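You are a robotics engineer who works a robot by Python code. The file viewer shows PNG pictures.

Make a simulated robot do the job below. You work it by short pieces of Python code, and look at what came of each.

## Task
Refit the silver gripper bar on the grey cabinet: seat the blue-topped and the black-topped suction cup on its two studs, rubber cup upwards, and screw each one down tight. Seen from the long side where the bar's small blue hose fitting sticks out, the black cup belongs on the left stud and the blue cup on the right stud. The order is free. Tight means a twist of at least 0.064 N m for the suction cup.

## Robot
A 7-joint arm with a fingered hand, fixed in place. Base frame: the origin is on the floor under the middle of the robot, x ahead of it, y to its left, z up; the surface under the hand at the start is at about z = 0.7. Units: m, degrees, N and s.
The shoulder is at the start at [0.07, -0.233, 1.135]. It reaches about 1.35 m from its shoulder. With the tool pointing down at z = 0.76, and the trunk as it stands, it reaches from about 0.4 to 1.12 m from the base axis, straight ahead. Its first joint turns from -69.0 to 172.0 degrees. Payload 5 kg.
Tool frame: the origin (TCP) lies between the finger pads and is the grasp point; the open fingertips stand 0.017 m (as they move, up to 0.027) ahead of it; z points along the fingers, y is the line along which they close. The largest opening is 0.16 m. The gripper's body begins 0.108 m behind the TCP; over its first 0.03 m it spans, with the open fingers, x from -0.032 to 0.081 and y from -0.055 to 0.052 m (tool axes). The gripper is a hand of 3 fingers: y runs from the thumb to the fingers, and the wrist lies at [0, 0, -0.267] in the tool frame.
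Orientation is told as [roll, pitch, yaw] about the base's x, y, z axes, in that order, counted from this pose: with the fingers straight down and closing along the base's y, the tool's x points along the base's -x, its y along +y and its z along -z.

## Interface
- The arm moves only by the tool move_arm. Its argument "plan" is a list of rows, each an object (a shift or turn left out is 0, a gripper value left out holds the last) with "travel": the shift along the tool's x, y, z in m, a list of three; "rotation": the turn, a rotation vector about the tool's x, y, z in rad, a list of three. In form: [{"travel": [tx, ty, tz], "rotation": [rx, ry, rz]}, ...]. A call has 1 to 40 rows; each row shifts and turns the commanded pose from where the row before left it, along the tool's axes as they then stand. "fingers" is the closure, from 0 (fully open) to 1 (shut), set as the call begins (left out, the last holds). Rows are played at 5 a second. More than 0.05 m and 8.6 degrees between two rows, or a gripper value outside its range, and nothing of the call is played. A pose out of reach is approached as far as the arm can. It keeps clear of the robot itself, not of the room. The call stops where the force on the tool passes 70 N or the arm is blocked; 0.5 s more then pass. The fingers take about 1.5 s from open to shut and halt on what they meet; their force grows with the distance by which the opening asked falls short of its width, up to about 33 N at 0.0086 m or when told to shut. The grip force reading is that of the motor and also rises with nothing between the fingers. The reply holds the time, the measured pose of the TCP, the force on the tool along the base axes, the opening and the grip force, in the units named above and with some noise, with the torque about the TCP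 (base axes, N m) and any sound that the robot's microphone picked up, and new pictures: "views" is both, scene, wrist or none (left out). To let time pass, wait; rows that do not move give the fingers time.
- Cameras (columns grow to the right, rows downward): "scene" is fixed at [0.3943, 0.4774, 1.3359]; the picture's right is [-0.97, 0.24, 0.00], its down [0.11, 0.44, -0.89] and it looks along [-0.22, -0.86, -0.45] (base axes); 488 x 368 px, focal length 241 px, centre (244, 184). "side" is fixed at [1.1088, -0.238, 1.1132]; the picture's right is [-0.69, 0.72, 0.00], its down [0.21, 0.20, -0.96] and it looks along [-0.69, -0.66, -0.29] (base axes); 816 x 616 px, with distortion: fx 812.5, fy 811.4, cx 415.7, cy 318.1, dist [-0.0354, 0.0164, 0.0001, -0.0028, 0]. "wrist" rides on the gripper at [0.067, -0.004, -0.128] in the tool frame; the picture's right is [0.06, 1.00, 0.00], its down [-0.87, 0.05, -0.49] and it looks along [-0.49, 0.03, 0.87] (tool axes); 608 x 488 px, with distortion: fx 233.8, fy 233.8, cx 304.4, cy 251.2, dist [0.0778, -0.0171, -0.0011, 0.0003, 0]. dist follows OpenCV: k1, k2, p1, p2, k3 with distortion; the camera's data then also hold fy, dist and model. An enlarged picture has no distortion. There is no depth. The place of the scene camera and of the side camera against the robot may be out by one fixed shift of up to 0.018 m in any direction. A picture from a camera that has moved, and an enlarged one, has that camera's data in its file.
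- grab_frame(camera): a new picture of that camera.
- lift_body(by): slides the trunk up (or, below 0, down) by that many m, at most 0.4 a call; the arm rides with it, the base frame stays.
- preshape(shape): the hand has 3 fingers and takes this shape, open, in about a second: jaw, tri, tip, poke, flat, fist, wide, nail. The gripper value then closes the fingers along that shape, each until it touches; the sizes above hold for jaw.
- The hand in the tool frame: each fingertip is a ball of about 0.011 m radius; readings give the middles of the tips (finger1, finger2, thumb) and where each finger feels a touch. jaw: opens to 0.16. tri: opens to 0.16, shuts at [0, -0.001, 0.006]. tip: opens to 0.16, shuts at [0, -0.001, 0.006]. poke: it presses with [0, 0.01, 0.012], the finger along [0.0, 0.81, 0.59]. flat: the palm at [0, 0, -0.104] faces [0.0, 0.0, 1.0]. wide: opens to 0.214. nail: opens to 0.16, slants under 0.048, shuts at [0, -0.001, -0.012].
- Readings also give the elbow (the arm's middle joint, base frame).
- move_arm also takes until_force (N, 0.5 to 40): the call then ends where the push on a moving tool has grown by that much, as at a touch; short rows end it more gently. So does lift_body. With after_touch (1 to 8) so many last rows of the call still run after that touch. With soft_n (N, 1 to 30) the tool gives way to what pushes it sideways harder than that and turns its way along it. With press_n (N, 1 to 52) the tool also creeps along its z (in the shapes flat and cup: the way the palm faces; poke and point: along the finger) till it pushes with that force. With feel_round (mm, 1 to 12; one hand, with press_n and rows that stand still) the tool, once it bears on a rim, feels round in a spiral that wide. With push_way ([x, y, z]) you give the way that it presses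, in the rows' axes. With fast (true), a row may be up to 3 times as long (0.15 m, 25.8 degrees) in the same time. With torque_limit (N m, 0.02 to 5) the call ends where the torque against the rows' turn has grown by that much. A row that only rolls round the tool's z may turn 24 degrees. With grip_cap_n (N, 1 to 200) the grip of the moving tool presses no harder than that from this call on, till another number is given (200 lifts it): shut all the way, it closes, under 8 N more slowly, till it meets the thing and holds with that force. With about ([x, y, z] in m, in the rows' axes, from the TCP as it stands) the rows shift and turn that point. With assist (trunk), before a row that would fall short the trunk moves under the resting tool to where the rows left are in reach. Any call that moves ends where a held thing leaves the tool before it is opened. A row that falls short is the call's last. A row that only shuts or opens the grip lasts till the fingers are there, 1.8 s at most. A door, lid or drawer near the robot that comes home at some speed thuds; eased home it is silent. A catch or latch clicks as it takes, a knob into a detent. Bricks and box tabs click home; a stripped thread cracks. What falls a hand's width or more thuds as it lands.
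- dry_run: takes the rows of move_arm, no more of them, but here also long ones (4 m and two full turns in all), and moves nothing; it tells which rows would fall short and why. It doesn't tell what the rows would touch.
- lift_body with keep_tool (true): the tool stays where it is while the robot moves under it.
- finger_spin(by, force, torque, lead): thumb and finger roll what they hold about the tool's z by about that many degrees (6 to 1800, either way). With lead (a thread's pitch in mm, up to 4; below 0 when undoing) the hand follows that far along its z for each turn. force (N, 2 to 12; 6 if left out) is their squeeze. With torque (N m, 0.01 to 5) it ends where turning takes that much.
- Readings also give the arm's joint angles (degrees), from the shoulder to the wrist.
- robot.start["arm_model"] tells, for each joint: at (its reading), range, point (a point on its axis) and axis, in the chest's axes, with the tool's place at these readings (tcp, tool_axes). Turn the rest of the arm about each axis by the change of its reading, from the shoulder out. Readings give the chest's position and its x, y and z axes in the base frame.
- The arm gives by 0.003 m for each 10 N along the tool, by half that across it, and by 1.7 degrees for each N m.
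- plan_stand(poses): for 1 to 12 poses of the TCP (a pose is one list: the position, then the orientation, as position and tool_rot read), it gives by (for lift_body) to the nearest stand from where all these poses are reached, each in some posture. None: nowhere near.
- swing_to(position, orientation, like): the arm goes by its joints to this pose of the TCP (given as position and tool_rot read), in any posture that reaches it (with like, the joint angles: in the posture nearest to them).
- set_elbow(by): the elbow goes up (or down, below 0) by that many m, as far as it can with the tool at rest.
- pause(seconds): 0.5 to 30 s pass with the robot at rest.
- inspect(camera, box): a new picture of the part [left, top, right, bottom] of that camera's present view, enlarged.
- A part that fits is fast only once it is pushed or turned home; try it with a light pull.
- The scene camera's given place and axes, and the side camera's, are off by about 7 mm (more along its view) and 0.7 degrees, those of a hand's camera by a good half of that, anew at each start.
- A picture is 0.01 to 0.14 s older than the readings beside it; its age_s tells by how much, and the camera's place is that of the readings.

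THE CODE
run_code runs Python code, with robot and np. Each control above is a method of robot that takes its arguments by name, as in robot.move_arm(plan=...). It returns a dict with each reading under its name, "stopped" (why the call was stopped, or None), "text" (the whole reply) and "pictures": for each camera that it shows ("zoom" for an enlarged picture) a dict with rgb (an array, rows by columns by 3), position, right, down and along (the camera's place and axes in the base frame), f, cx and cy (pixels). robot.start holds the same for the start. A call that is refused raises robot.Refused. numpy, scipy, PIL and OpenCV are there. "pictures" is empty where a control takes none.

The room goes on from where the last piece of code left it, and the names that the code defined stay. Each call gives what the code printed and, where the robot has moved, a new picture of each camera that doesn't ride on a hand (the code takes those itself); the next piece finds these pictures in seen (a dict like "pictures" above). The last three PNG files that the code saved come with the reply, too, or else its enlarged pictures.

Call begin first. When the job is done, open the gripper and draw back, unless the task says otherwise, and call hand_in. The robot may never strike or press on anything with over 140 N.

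Request:
begin()

```text
The code runs in /workdir/runs/start0.
time_s: 0.0
position: [0.4039, -0.5641, 0.9641]
tool_rot: [0.1, 0.1, 0.0]
wrist_force: [0.4, -0.1, 0.8]
moment: [0.02, 0.02, -0.01]
gripper_width: 0.1598
grasp_force: 0.2
shape: jaw
fingertips: [[0.0151, 0.0902, 0.0066], [-0.015, 0.0899, 0.0075], [0.0003, -0.0922, 0.005]]
joint angles: [22.2, 116.3, -12.9, 135.1, -80.0, 24.6, 39.1]
elbow: [0.0132, -0.7418, 1.3733]
trunk travel left (down, up): [-0.525, 0.415]
chest position: [0.0023, -0.0071, 1.1343]
chest axes: [[1.0, 0.0, -0.0014], [0.0, 1.0, 0.0058], [0.0014, -0.0058, 1.0]]
at 0 s; pictures: scene, side
```

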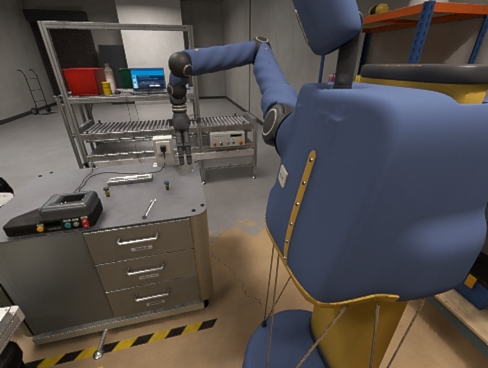

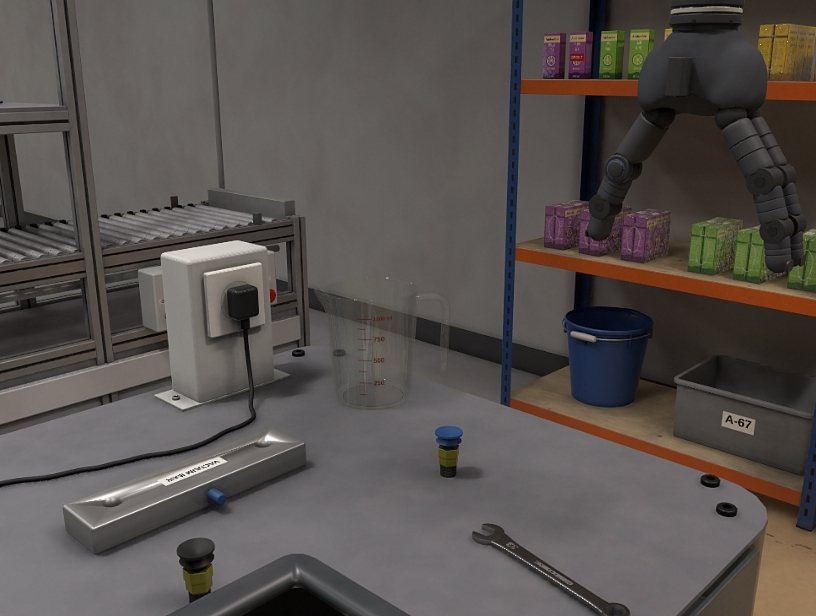

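```python
import numpy as np
from PIL import Image
print(robot.start.keys())
print(robot.start['arm_model'])
for k,v in robot.start['pictures'].items():
    print(k,{a:b for a,b in v.items() if a!='rgb'})
r=robot.grab_frame(camera='wrist')
print(r['text'])
for k,v in r['pictures'].items():
    print(k,{a:b for a,b in v.items() if a!='rgb'})
Image.fromarray(r['pictures']['wrist']['rgb']).save('w0.png')
r=robot.inspect(camera='side',box=[40,400,340,616])
Image.fromarray(r['pictures']['zoom']['rgb']).save('z0.png')
print({a:b for a,b in r['pictures']['zoom'].items() if a!='rgb'})
r=robot.inspect(camera='scene',box=[80,150,210,230])
Image.fromarray(r['pictures']['zoom']['rgb']).save('z1.png')
```

```text
dict_keys(['stopped', 'text', 'time_s', 'position', 'tool_rot', 'wrist_force', 'moment', 'gripper_width', 'grasp_force', 'shape', 'fingertips', 'joint angles', 'elbow', 'trunk travel left (down, up)', 'chest position', 'chest axes', 'pictures', 'arm_model'])
{'at': [22.24, 116.3, -12.91, 135.06, -79.98, 24.58, 39.13], 'range': [[-66.0, 170.0], [-23.0, 147.0], [-147.0, 147.0], [2.0, 144.0], [-84.0, 84.0], [-115.0, 115.0], [-172.0, 172.0]], 'point': [[0.0684, -0.1387, 0.0014], [0.0684, -0.2267, 0.0019], [0.0401, -0.3773, 0.0719], [0.0108, -0.7325, 0.242], [0.3759, -0.5198, 0.1889], [0.4008, -0.5511, 0.1036], [0.4009, -0.5517, 0.0486]], 'axis': [[0.0, -1.0, 0.0058], [-0.9251, -0.0022, -0.3798], [-0.1683, -0.8941, 0.415], [-0.1252, 0.4369, 0.8907], [0.5733, -0.7009, 0.4244], [0.7756, 0.6312, -0.0053], [0.0018, -0.0106, -0.9999]], 'slides': [False, False, False, False, False, False, False], 'tcp': [0.4013, -0.5539, -0.1631], 'tool_axes': [[-1.0, -0.0002, -0.0018], [-0.0001, 0.9999, -0.0106], [0.0018, -0.0106, -0.9999]]}
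scene {'position': array([0.3943, 0.4774, 1.3359]), 'right': array([-0.9695,  0.245 ,  0.    ]), 'down': array([ 0.1114,  0.4407, -0.8907]), 'along': array([-0.2182, -0.8636, -0.4546]), 'f': 240.9, 'cx': 244.0, 'cy': 184.0, 'age_s': 0.116}
wrist {'position': array([ 0.3378, -0.5681,  1.0918]), 'right': array([-0.0632,  0.998 ,  0.001 ]), 'down': array([0.8694, 0.0545, 0.491 ]), 'along': array([ 0.49  ,  0.032 , -0.8711]), 'f': 233.8, 'cx': 304.4, 'cy': 251.2, 'fy': 233.8, 'dist': array([ 0.0778, -0.0171, -0.0011,  0.0003,  0.    ]), 'model': 'radial', 'age_s': 0.104}
side {'position': array([ 1.1088, -0.238 ,  1.1132]), 'right': array([-0.6933,  0.7206,  0.    ]), 'down': array([ 0.2067,  0.1989, -0.958 ]), 'along': array([-0.6903, -0.6642, -0.2868]), 'f': 812.5, 'cx': 415.7, 'cy': 318.1, 'fy': 811.4, 'dist': array([-0.0354,  0.0164,  0.0001, -0.0028,  0.    ]), 'model': 'radial', 'age_s': 0.102}
taken
wrist {'position': array([ 0.3378, -0.5681,  1.0918]), 'right': array([-0.0632,  0.998 ,  0.001 ]), 'down': array([0.8694, 0.0545, 0.491 ]), 'along': array([ 0.49  ,  0.032 , -0.8711]), 'f': 233.8, 'cx': 304.4, 'cy': 251.2, 'fy': 233.8, 'dist': array([ 0.0778, -0.0171, -0.0011,  0.0003,  0.    ]), 'model': 'radial', 'age_s': 0.104}
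{'position': array([ 1.1088, -0.238 ,  1.1132]), 'right': array([-0.6933,  0.7206,  0.    ]), 'down': array([ 0.2067,  0.1989, -0.958 ]), 'along': array([-0.6903, -0.6642, -0.2868]), 'f': 2194.1, 'cx': 1020.2, 'cy': -210.8, 'age_s': 0.102}
at 0 s; pictures: w0.png, z0.png, z1.png
```

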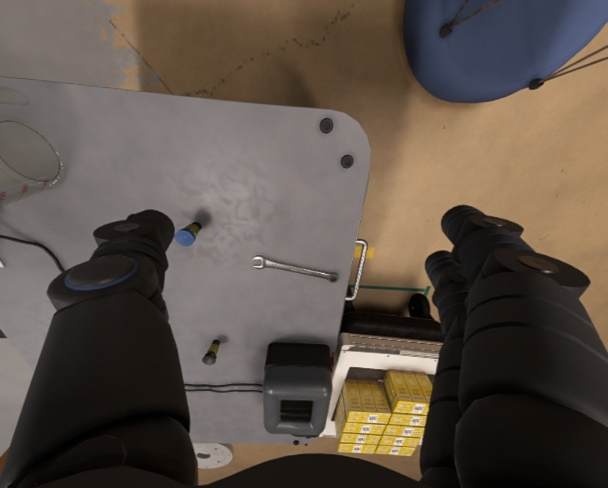

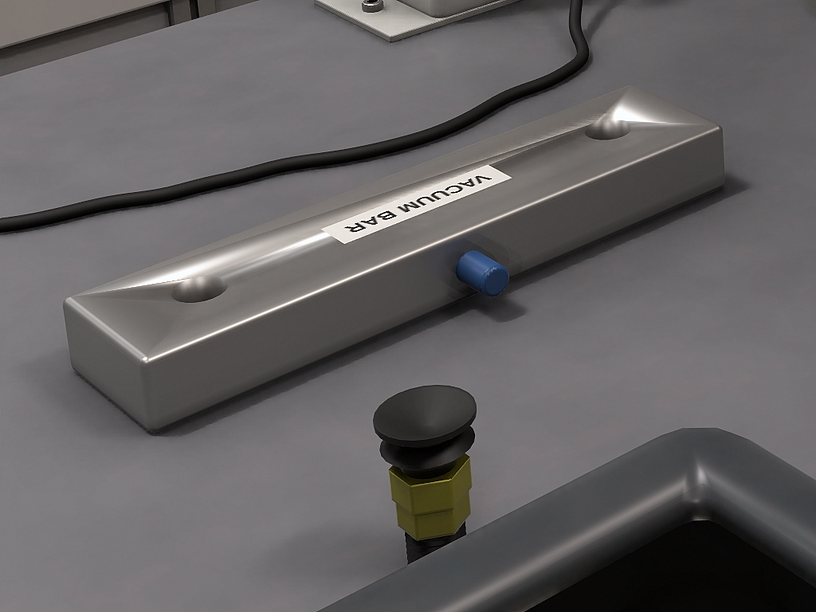

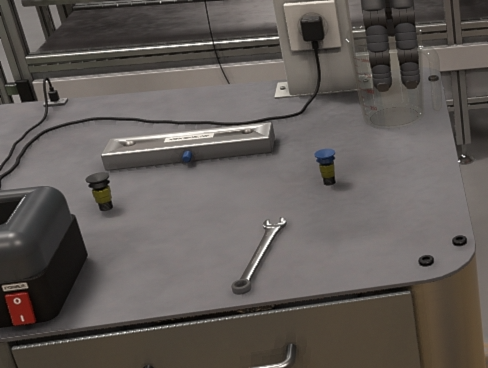

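```python
import cv2
from scipy.spatial.transform import Rotation as Rot
def ray(p,u,v):
    K=np.array([[p['f'],0,p['cx']],[0,p.get('fy',p['f']),p['cy']],[0,0,1.]])
    d=p.get('dist',None)
    if d is not None:
        x,y=cv2.undistortPoints(np.array([[[u,v]]],float),K,np.array(d,float))[0,0]
    else:
        x,y=(u-p['cx'])/p['f'],(v-p['cy'])/p.get('fy',p['f'])
    w=np.array(p['along'])+x*np.array(p['right'])+y*np.array(p['down'])
    return np.array(p['position']),w/np.linalg.norm(w)
def onz(p,u,v,z):
    o,w=ray(p,u,v); return o+w*(z-o[2])/w[2]
def tri(rays):
    A=np.zeros((3,3));b=np.zeros(3)
    for o,w in rays:
        M=np.eye(3)-np.outer(w,w);A+=M;b+=M@o
    x=np.linalg.solve(A,b)
    return x,[float(np.linalg.norm(np.cross(x-o,w))) for o,w in rays]
def proj(p,X):
    X=np.array(X,float)-p['position']
    c=np.array([X@p['right'],X@p['down'],X@p['along']])
    K=np.array([[p['f'],0,p['cx']],[0,p.get('fy',p['f']),p['cy']],[0,0,1.]])
    d=p.get('dist',np.zeros(5))
    return cv2.projectPoints(c.reshape(1,3),np.zeros(3),np.zeros(3),K,np.array(d,float))[0][0,0]
def zoom(cam,box,name):
    r=robot.inspect(camera=cam,box=[int(b) for b in box]); p=r['pictures']['zoom']
    Image.fromarray(p['rgb']).save(name); return p
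S=robot.start['pictures']
print('blue top',tri([ray(S['side'],448.5,432),ray(S['wrist'],185,237),ray(S['scene'],166.5,182.5)]))
print('black top',tri([ray(S['side'],196,549),ray(S['wrist'],209,359),ray(S['scene'],106,188)]))
print('blue bottom',tri([ray(S['side'],448.5,474),ray(S['wrist'],197,225)]))
print('bolt',tri([ray(S['side'],710,479),ray(S['wrist'],326,125)]))
print('bolt',tri([ray(S['side'],726,508),ray(S['wrist'],347,161)]))
za=zoom('side',[380,400,516,502],'z0.png')
zb=zoom('side',[50,450,186,552],'z1.png')
zc=zoom('side',[190,400,326,502],'z2.png')
```

```text
blue top (array([ 0.51739623, -0.752565  ,  0.75092888]), [0.005296172526243036, 0.005293398144229143, 0.0021082648442258024])
black top (array([ 0.81803509, -0.7539143 ,  0.75119049]), [0.0050121963684038396, 0.006452534373989581, 0.0059354874676688036])
blue bottom (array([ 0.51852771, -0.75195756,  0.70207698]), [0.004672746794819176, 0.004672746794819099])
bolt (array([ 0.34757515, -0.53936931,  0.71063124]), [0.0029986147735347217, 0.0029986147735347707])
bolt (array([ 0.39243207, -0.50212641,  0.70996166]), [0.0030285648599645736, 0.0030285648599645753])
at 0 s; pictures: z0.png, z1.png, z2.png
```

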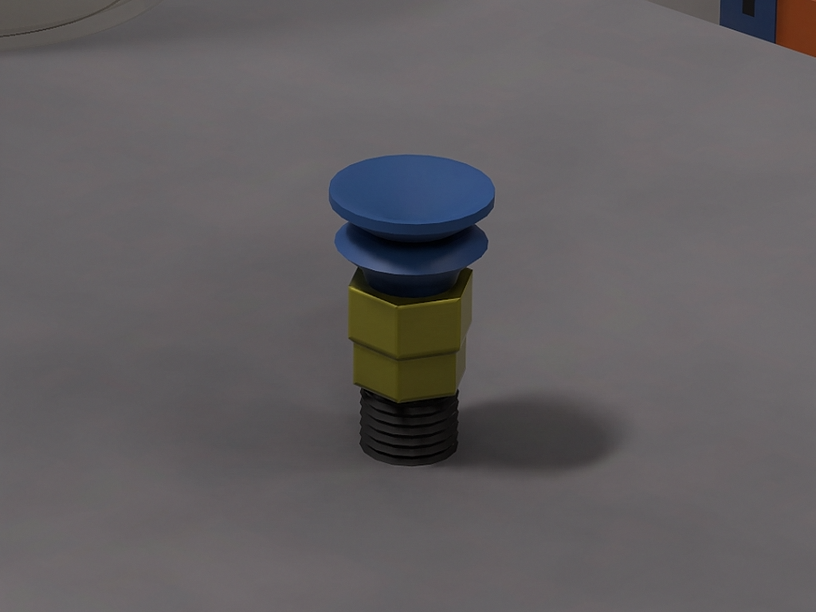

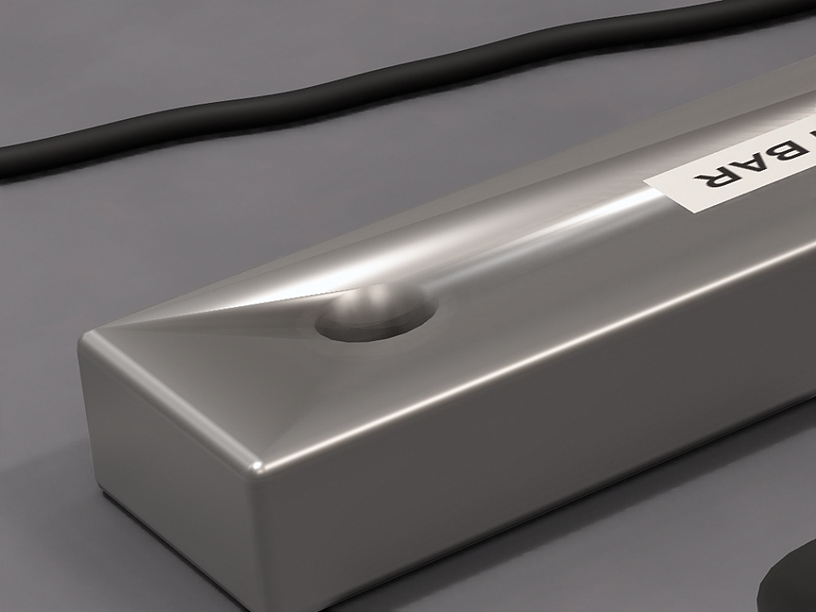

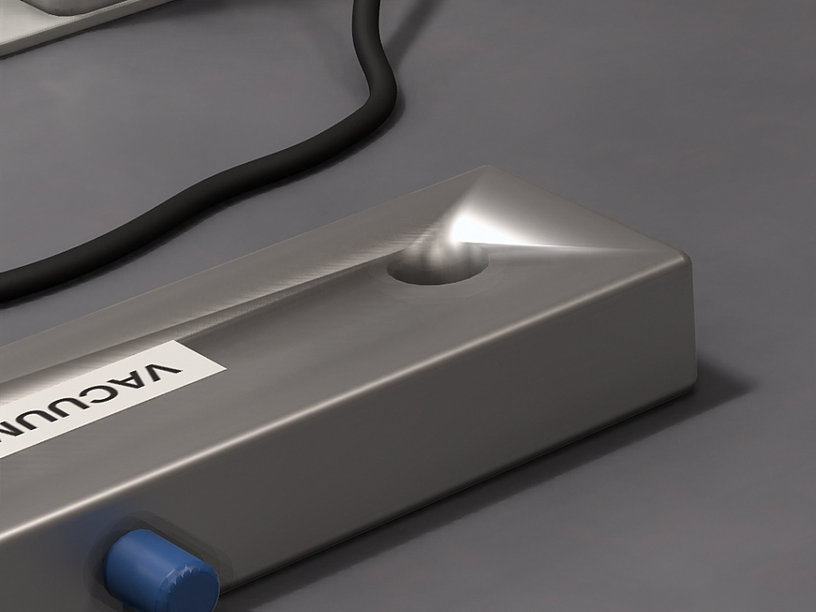

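```python
D=np.diag([-1.,1,-1])
def Rof(rpy): return Rot.from_euler('xyz',rpy,degrees=True).as_matrix()@D
def rpyof(R): return Rot.from_matrix(R@D).as_euler('xyz',degrees=True)
for nm,(u,v) in dict(L=(50+377/6,450+312/6),R=(190+437/6,400+262/6)).items():
    print(nm,onz(S['side'],u,v,0.728))
for nm,(u,v) in dict(c1=(50+82/6,450+337/6),c2=(50+260/6,450+470/6),c3=(190+488/6,400+166/6),c4=(190+690/6,400+255/6)).items():
    print(nm,onz(S['side'],u,v,0.728))
print('jug',onz(S['side'],372,395,0.70),'socket',onz(S['side'],186,410,0.70),onz(S['side'],290,375,0.70))
def rows_to(p0,R0,p1,R1,step=0.03,astep=7.0):
    rv=Rot.from_matrix(R0.T@R1).as_rotvec()
    n=int(max(1,np.ceil(np.linalg.norm(p1-p0)/step),np.ceil(np.degrees(np.linalg.norm(rv))/astep)))
    rows=[];R=R0.copy()
    for i in range(n):
        rows.append({'travel':(R.T@((p1-p0)/n)).tolist(),'rotation':(rv/n).tolist()})
        R=R@Rot.from_rotvec(rv/n).as_matrix()
    return rows
p0=np.array(robot.start['position']);R0=Rof(robot.start['tool_rot'])
for tgt in ([0.78,-0.86,0.76],[0.62,-0.89,0.76],[0.817,-0.754,0.725],[0.517,-0.752,0.725]):
  for yaw in (0,-45,-90):
    r=robot.dry_run(plan=rows_to(p0,R0,np.array(tgt),Rof([0,0,yaw])))
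    print(tgt,yaw,r['text'])
```

```text
L [ 0.81565185 -0.9158189   0.728     ]
R [ 0.641599   -0.91864543  0.728     ]
c1 [ 0.85147617 -0.94137024  0.728     ]
c2 [ 0.849826   -0.88400511  0.728     ]
c3 [ 0.60982599 -0.94626205  0.728     ]
c4 [ 0.60782017 -0.88789945  0.728     ]
jug [ 0.41564374 -0.98657669  0.7       ] socket [ 0.61695465 -1.1214073   0.7       ] [ 0.44510107 -1.12710232  0.7       ]
[0.78, -0.86, 0.76] 0 every row is in reach
fingertips at the last pose, as now bent (base frame): [[0.765, -0.77, 0.755], [0.795, -0.77, 0.755], [0.78, -0.952, 0.758]]
[0.78, -0.86, 0.76] -45 every row is in reach
fingertips at the last pose, as now bent (base frame): [[0.833, -0.786, 0.755], [0.854, -0.807, 0.755], [0.715, -0.925, 0.757]]
[0.78, -0.86, 0.76] -90 every row is in reach
fingertips at the last pose, as now bent (base frame): [[0.87, -0.845, 0.755], [0.87, -0.875, 0.755], [0.688, -0.86, 0.757]]
[0.62, -0.89, 0.76] 0 every row is in reach
fingertips at the last pose, as now bent (base frame): [[0.604, -0.8, 0.754], [0.634, -0.8, 0.755], [0.619, -0.982, 0.757]]
[0.62, -0.89, 0.76] -45 every row is in reach
fingertips at the last pose, as now bent (base frame): [[0.672, -0.816, 0.755], [0.694, -0.837, 0.755], [0.554, -0.955, 0.756]]
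[0.62, -0.89, 0.76] -90 every row is in reach
fingertips at the last pose, as now bent (base frame): [[0.71, -0.875, 0.755], [0.71, -0.905, 0.755], [0.528, -0.89, 0.756]]
[0.817, -0.754, 0.725] 0 every row is in reach
fingertips at the last pose, as now bent (base frame): [[0.802, -0.665, 0.72], [0.832, -0.665, 0.72], [0.817, -0.847, 0.722]]
[0.817, -0.754, 0.725] -45 every row is in reach
fingertips at the last pose, as now bent (base frame): [[0.87, -0.68, 0.72], [0.891, -0.701, 0.72], [0.752, -0.819, 0.722]]
[0.817, -0.754, 0.725] -90 every row is in reach
fingertips at the last pose, as now bent (base frame): [[0.907, -0.739, 0.72], [0.907, -0.769, 0.72], [0.725, -0.754, 0.722]]
[0.517, -0.752, 0.725] 0 every row is in reach
fingertips at the last pose, as now bent (base frame): [[0.502, -0.662, 0.719], [0.532, -0.662, 0.719], [0.517, -0.844, 0.722]]
[0.517, -0.752, 0.725] -45 every row is in reach
fingertips at the last pose, as now bent (base frame): [[0.57, -0.678, 0.719], [0.591, -0.699, 0.719], [0.451, -0.817, 0.722]]
[0.517, -0.752, 0.725] -90 every row is in reach
fingertips at the last pose, as now bent (base frame): [[0.606, -0.737, 0.719], [0.606, -0.767, 0.719], [0.424, -0.752, 0.721]]
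at 0 s; pictures: scene, side
```

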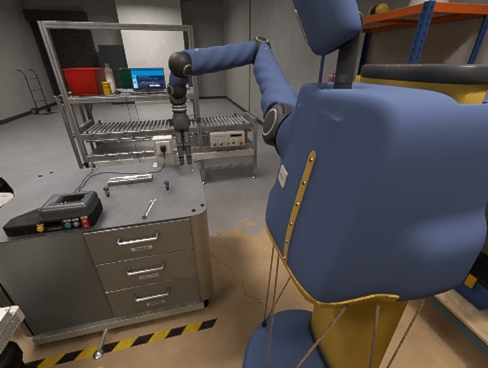

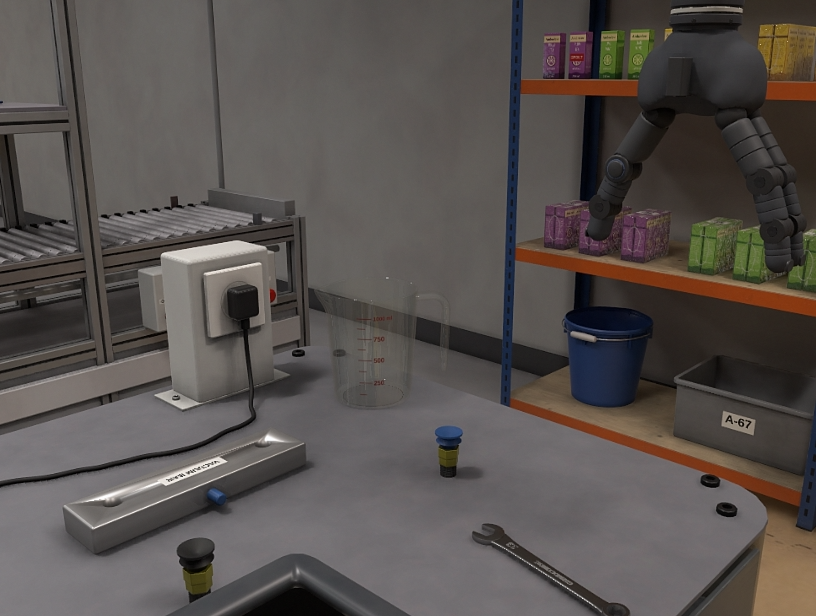

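```python
st={'r':robot.start}
def upd(r):
    st['r']=r; return r
def pose():
    r=st['r']; return np.array(r['position'],float),Rof(r['tool_rot'])
def brief(r):
    print({k:r.get(k) for k in ['time_s','position','tool_rot','wrist_force','moment','gripper_width','grasp_force','stopped']})
def go(p,rpy=None,step=0.03,astep=7.0,show=True,**kw):
    p0,R0=pose()
    R1=R0 if rpy is None else Rof(rpy)
    rows=rows_to(p0,R0,np.array(p,float),R1,step,astep)
    r=upd(robot.move_arm(plan=rows,**kw))
    if show: brief(r)
    return r
Z={'travel':[0,0,0],'rotation':[0,0,0]}
def wpic(name=None,scale=2):
    p=robot.grab_frame(camera='wrist')['pictures']['wrist']
    if name:
        im=Image.fromarray(p['rgb']); im=im.resize((im.width*scale,im.height*scale),Image.LANCZOS); im.save(name)
    return p
r=upd(robot.preshape(shape='tip'));print(r['text'])
r=go([0.56,-0.76,0.90],[0,0,0])
r=upd(robot.pause(seconds=0.5));print(r['text'])
W1=wpic('w1.png')
```

```text
time_s: 0.9
position: [0.4042, -0.564, 0.964]
tool_rot: [0.1, 0.1, 0.0]
wrist_force: [-0.1, -0.5, -0.3]
moment: [0.0, -0.04, 0.0]
gripper_width: 0.1598
grasp_force: 0.0
shape: tip
fingertips: [[0.0151, 0.0902, 0.0066], [-0.015, 0.0899, 0.0075], [0.0003, -0.0922, 0.005]]
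joint angles: [22.2, 116.3, -12.9, 135.0, -80.0, 24.6, 39.1]
elbow: [0.0132, -0.7418, 1.3733]
trunk travel left (down, up): [-0.525, 0.415]
chest position: [0.0023, -0.007, 1.1343]
chest axes: [[1.0, 0.0, -0.0014], [0.0, 1.0, 0.0058], [0.0014, -0.0058, 1.0]]
{'time_s': 3.9, 'position': [0.5607, -0.7608, 0.9006], 'tool_rot': [0.1, 0.1, 0.0], 'wrist_force': [-1.1, -0.1, -0.9], 'moment': [0.0, -0.02, -0.01], 'gripper_width': 0.1599, 'grasp_force': 0.1, 'stopped': None}
time_s: 4.4
position: [0.5607, -0.761, 0.9004]
tool_rot: [0.1, 0.1, 0.0]
wrist_force: [0.9, -0.4, 0.8]
mean force: [0.09, -0.15, -0.31]
moment: [-0.01, 0.02, -0.01]
gripper_width: 0.1599
grasp_force: 0.0
shape: tip
fingertips: [[0.0153, 0.0897, 0.0064], [-0.0151, 0.09, 0.0067], [0.0003, -0.0922, 0.005]]
joint angles: [-8.3, 121.0, -10.6, 101.9, -63.9, 25.7, 17.3]
elbow: [0.1486, -0.7187, 1.4138]
trunk travel left (down, up): [-0.525, 0.415]
chest position: [0.0033, -0.0075, 1.1348]
chest axes: [[1.0, 0.0, -0.0025], [0.0, 1.0, 0.0063], [0.0025, -0.0063, 1.0]]
at 4 s; pictures: scene, side, w1.png
```

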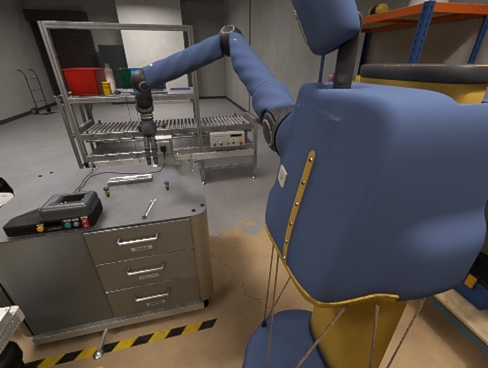

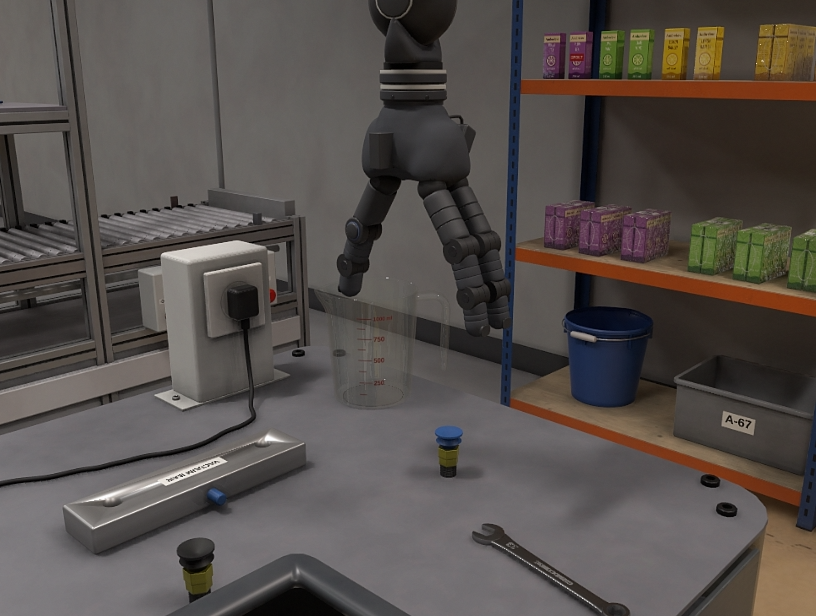

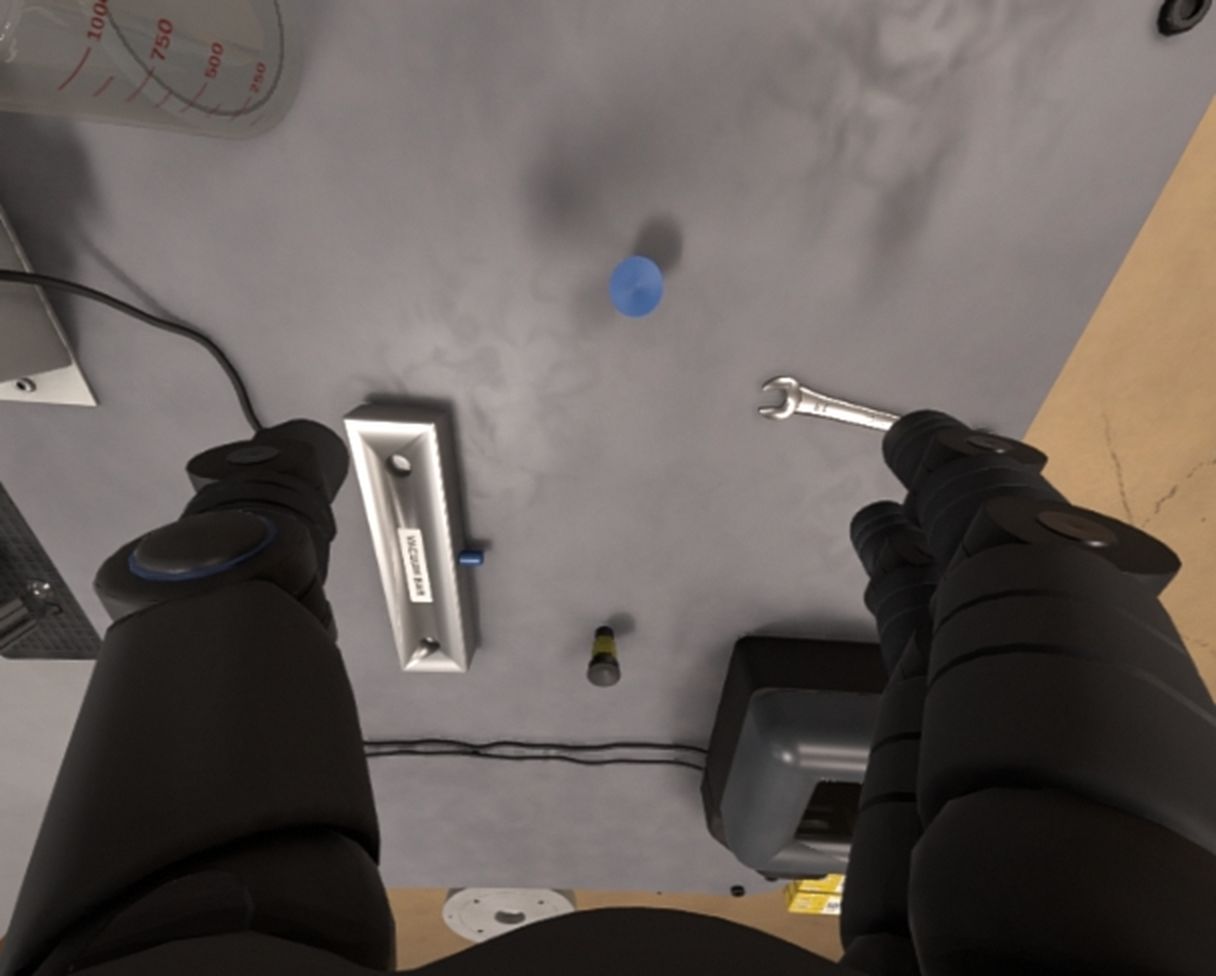

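```python
feat={'blue':np.array([0.519,-0.754,0.750]),'black':np.array([0.818,-0.754,0.750]),'hR':np.array([0.642,-0.917,0.728]),'hL':np.array([0.815,-0.915,0.728]),'lab':np.array([0.729,-0.916,0.728])}
print(onz(W1,200,232,0.728),onz(W1,214,324,0.728),onz(W1,318,143,0.75),onz(W1,302,336,0.75))
views=[]
def survey(names=None):
    r=upd(robot.pause(seconds=0.5))
    p=wpic()
    v={'pos':np.array(r['position']),'rpy':np.array(r['tool_rot']),'full':p,'z':{}}
    for k,X in feat.items():
        if names and k not in names: continue
        if (X-p['position'])@p['along']<0.05: continue
        u,w=proj(p,X)
        if 50<u<558 and 40<w<448:
            v['z'][k]=robot.inspect(camera='wrist',box=[int(u-50),int(w-40),int(u+50),int(w+40)])['pictures']['zoom']
    views.append(v); return v
def sheet(ims,name,cols=3):
    h=max(i.shape[0] for i in ims);w=max(i.shape[1] for i in ims)
    rows=(len(ims)+cols-1)//cols
    A=np.zeros((rows*h,cols*w,3),np.uint8)
    for i,im in enumerate(ims):
        A[(i//cols)*h:(i//cols)*h+im.shape[0],(i%cols)*w:(i%cols)*w+im.shape[1]]=im
    Image.fromarray(A).save(name)
v=survey()
sheet([v['full']['rgb']]+[z['rgb'] for z in v['z'].values()],'s0.png');print(list(v['z']))
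go([0.68,-0.88,0.83],[0,0,0])
v=survey()
sheet([v['full']['rgb']]+[z['rgb'] for z in v['z'].values()],'s1.png');print(list(v['z']))
```

```text
[ 0.63994171 -0.89905702  0.728     ] [ 0.81636893 -0.90114306  0.728     ] [ 0.51619196 -0.74777704  0.75      ] [ 0.8133865  -0.74762079  0.75      ]
['blue', 'black', 'hR', 'hL', 'lab']
{'time_s': 6.8, 'position': [0.6791, -0.8787, 0.8311], 'tool_rot': [-0.2, -0.2, 0.0], 'wrist_force': [-0.2, 0.0, 0.9], 'moment': [-0.02, -0.02, -0.01], 'gripper_width': 0.1599, 'grasp_force': 0.1, 'stopped': None}
['black', 'hR', 'hL', 'lab']
at 7 s; pictures: scene, side, s0.png, s1.png
```

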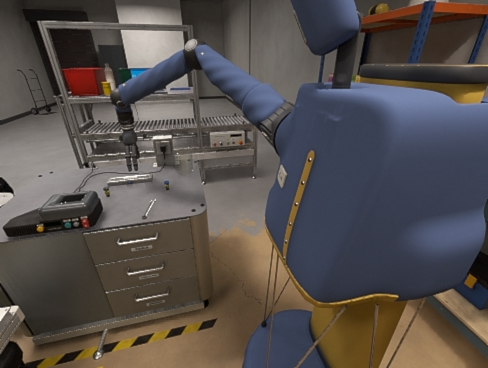

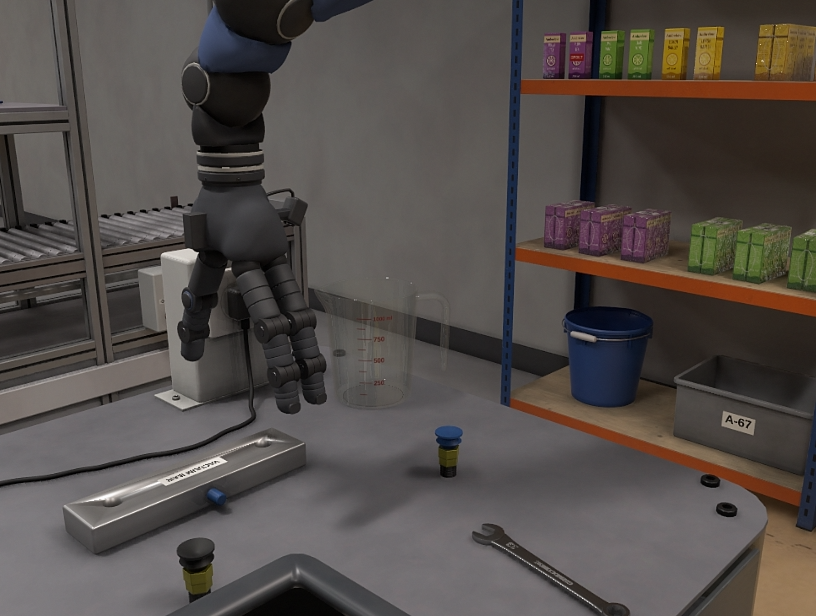

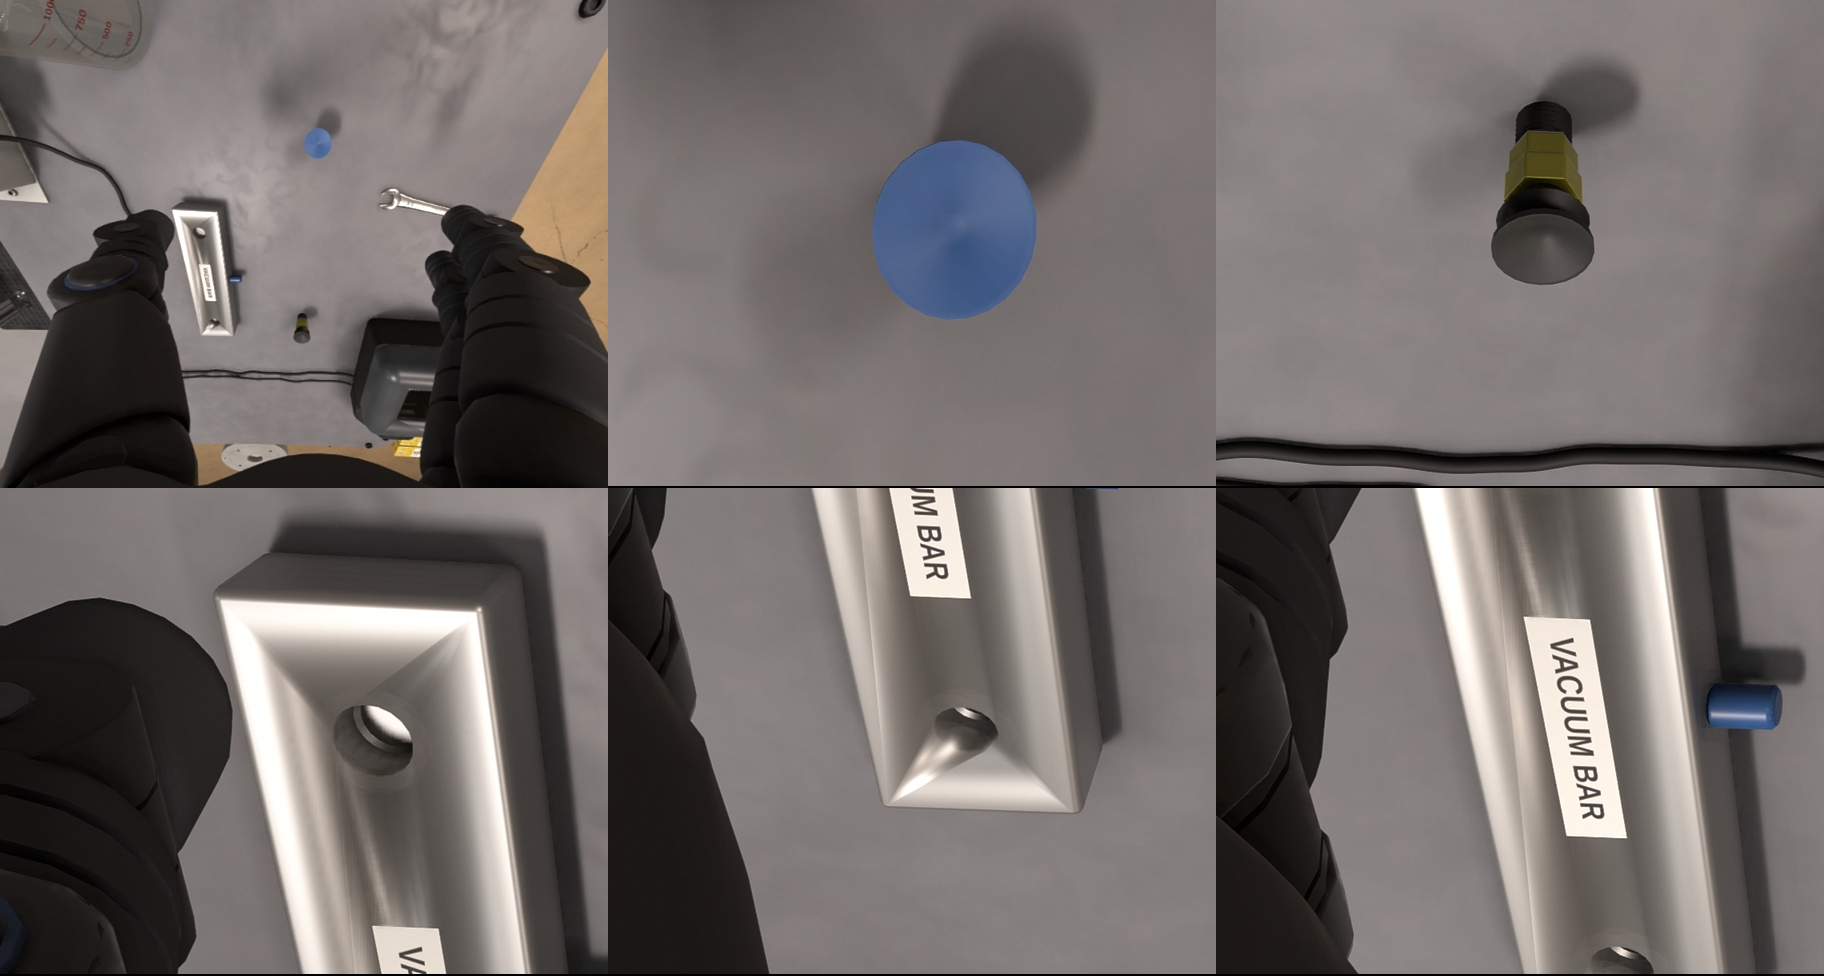

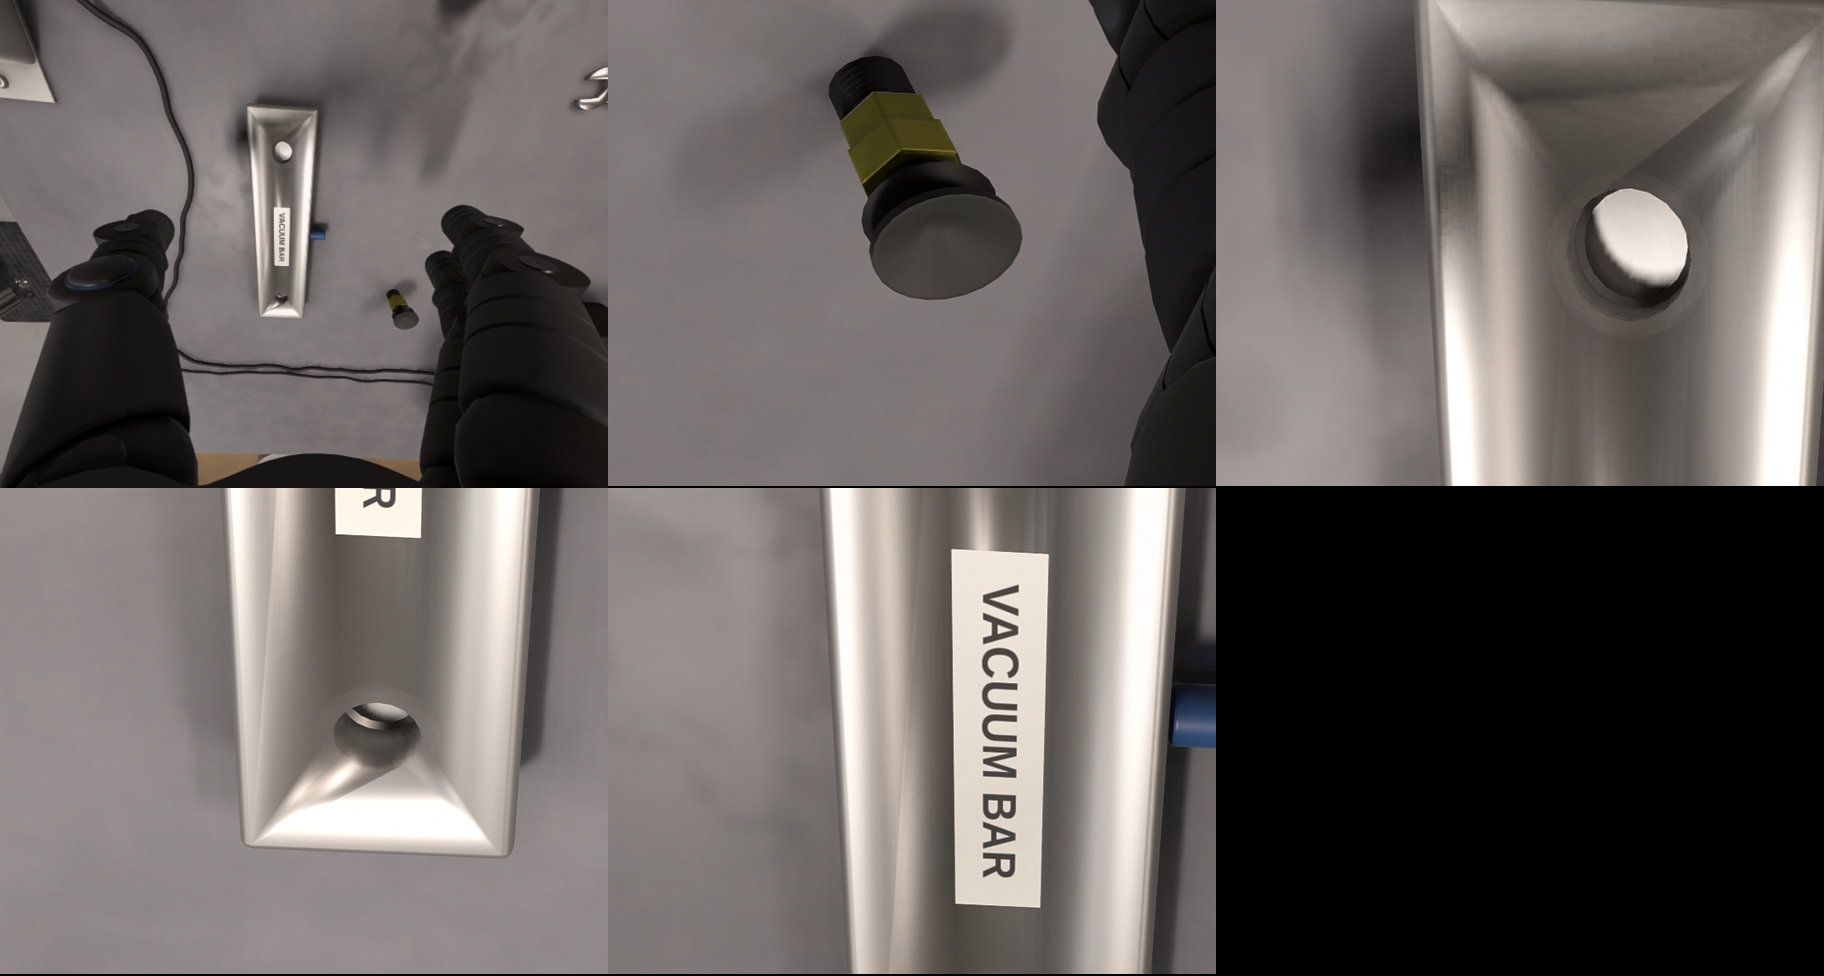

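```python
feat['hR']=np.array([0.641,-0.902,0.728]);feat['hL']=np.array([0.816,-0.902,0.728]);feat['lab']=np.array([0.729,-0.902,0.728])
feat['blue']=np.array([0.516,-0.748,0.75]);feat['black']=np.array([0.814,-0.748,0.75])
go([0.68,-0.80,0.88],[0,0,-90]);print(st['r']['joint angles'])
v=survey()
sheet([v['full']['rgb']]+[z['rgb'] for z in v['z'].values()],'s0.png');print(list(v['z']))
go([0.68,-0.83,0.88],[0,0,0],show=False)
go([0.68,-0.86,0.88],[0,0,90]);print(st['r']['joint angles'])
v=survey()
sheet([v['full']['rgb']]+[z['rgb'] for z in v['z'].values()],'s1.png');print(list(v['z']))
```

```text
{'time_s': 11.0, 'position': [0.6787, -0.7993, 0.8844], 'tool_rot': [0.0, 0.0, -90.0], 'wrist_force': [0.1, 0.1, -0.8], 'moment': [-0.02, 0.03, 0.0], 'gripper_width': 0.1599, 'grasp_force': 0.0, 'stopped': None}
[-33.6, 119.0, 15.1, 82.1, -71.1, 26.1, 99.0]
['blue', 'black', 'hR', 'hL', 'lab']
{'time_s': 18.1, 'position': [0.6807, -0.8595, 0.8791], 'tool_rot': [0.0, -0.3, 90.0], 'wrist_force': [0.2, -0.2, -0.2], 'moment': [-0.03, 0.01, -0.03], 'gripper_width': 0.1599, 'grasp_force': 0.0, 'stopped': None}
[-34.6, 137.8, -19.2, 80.2, -28.6, 46.1, -63.6]
['blue', 'black', 'hR', 'hL', 'lab']
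at 19 s; pictures: scene, side, s0.png, s1.png
```

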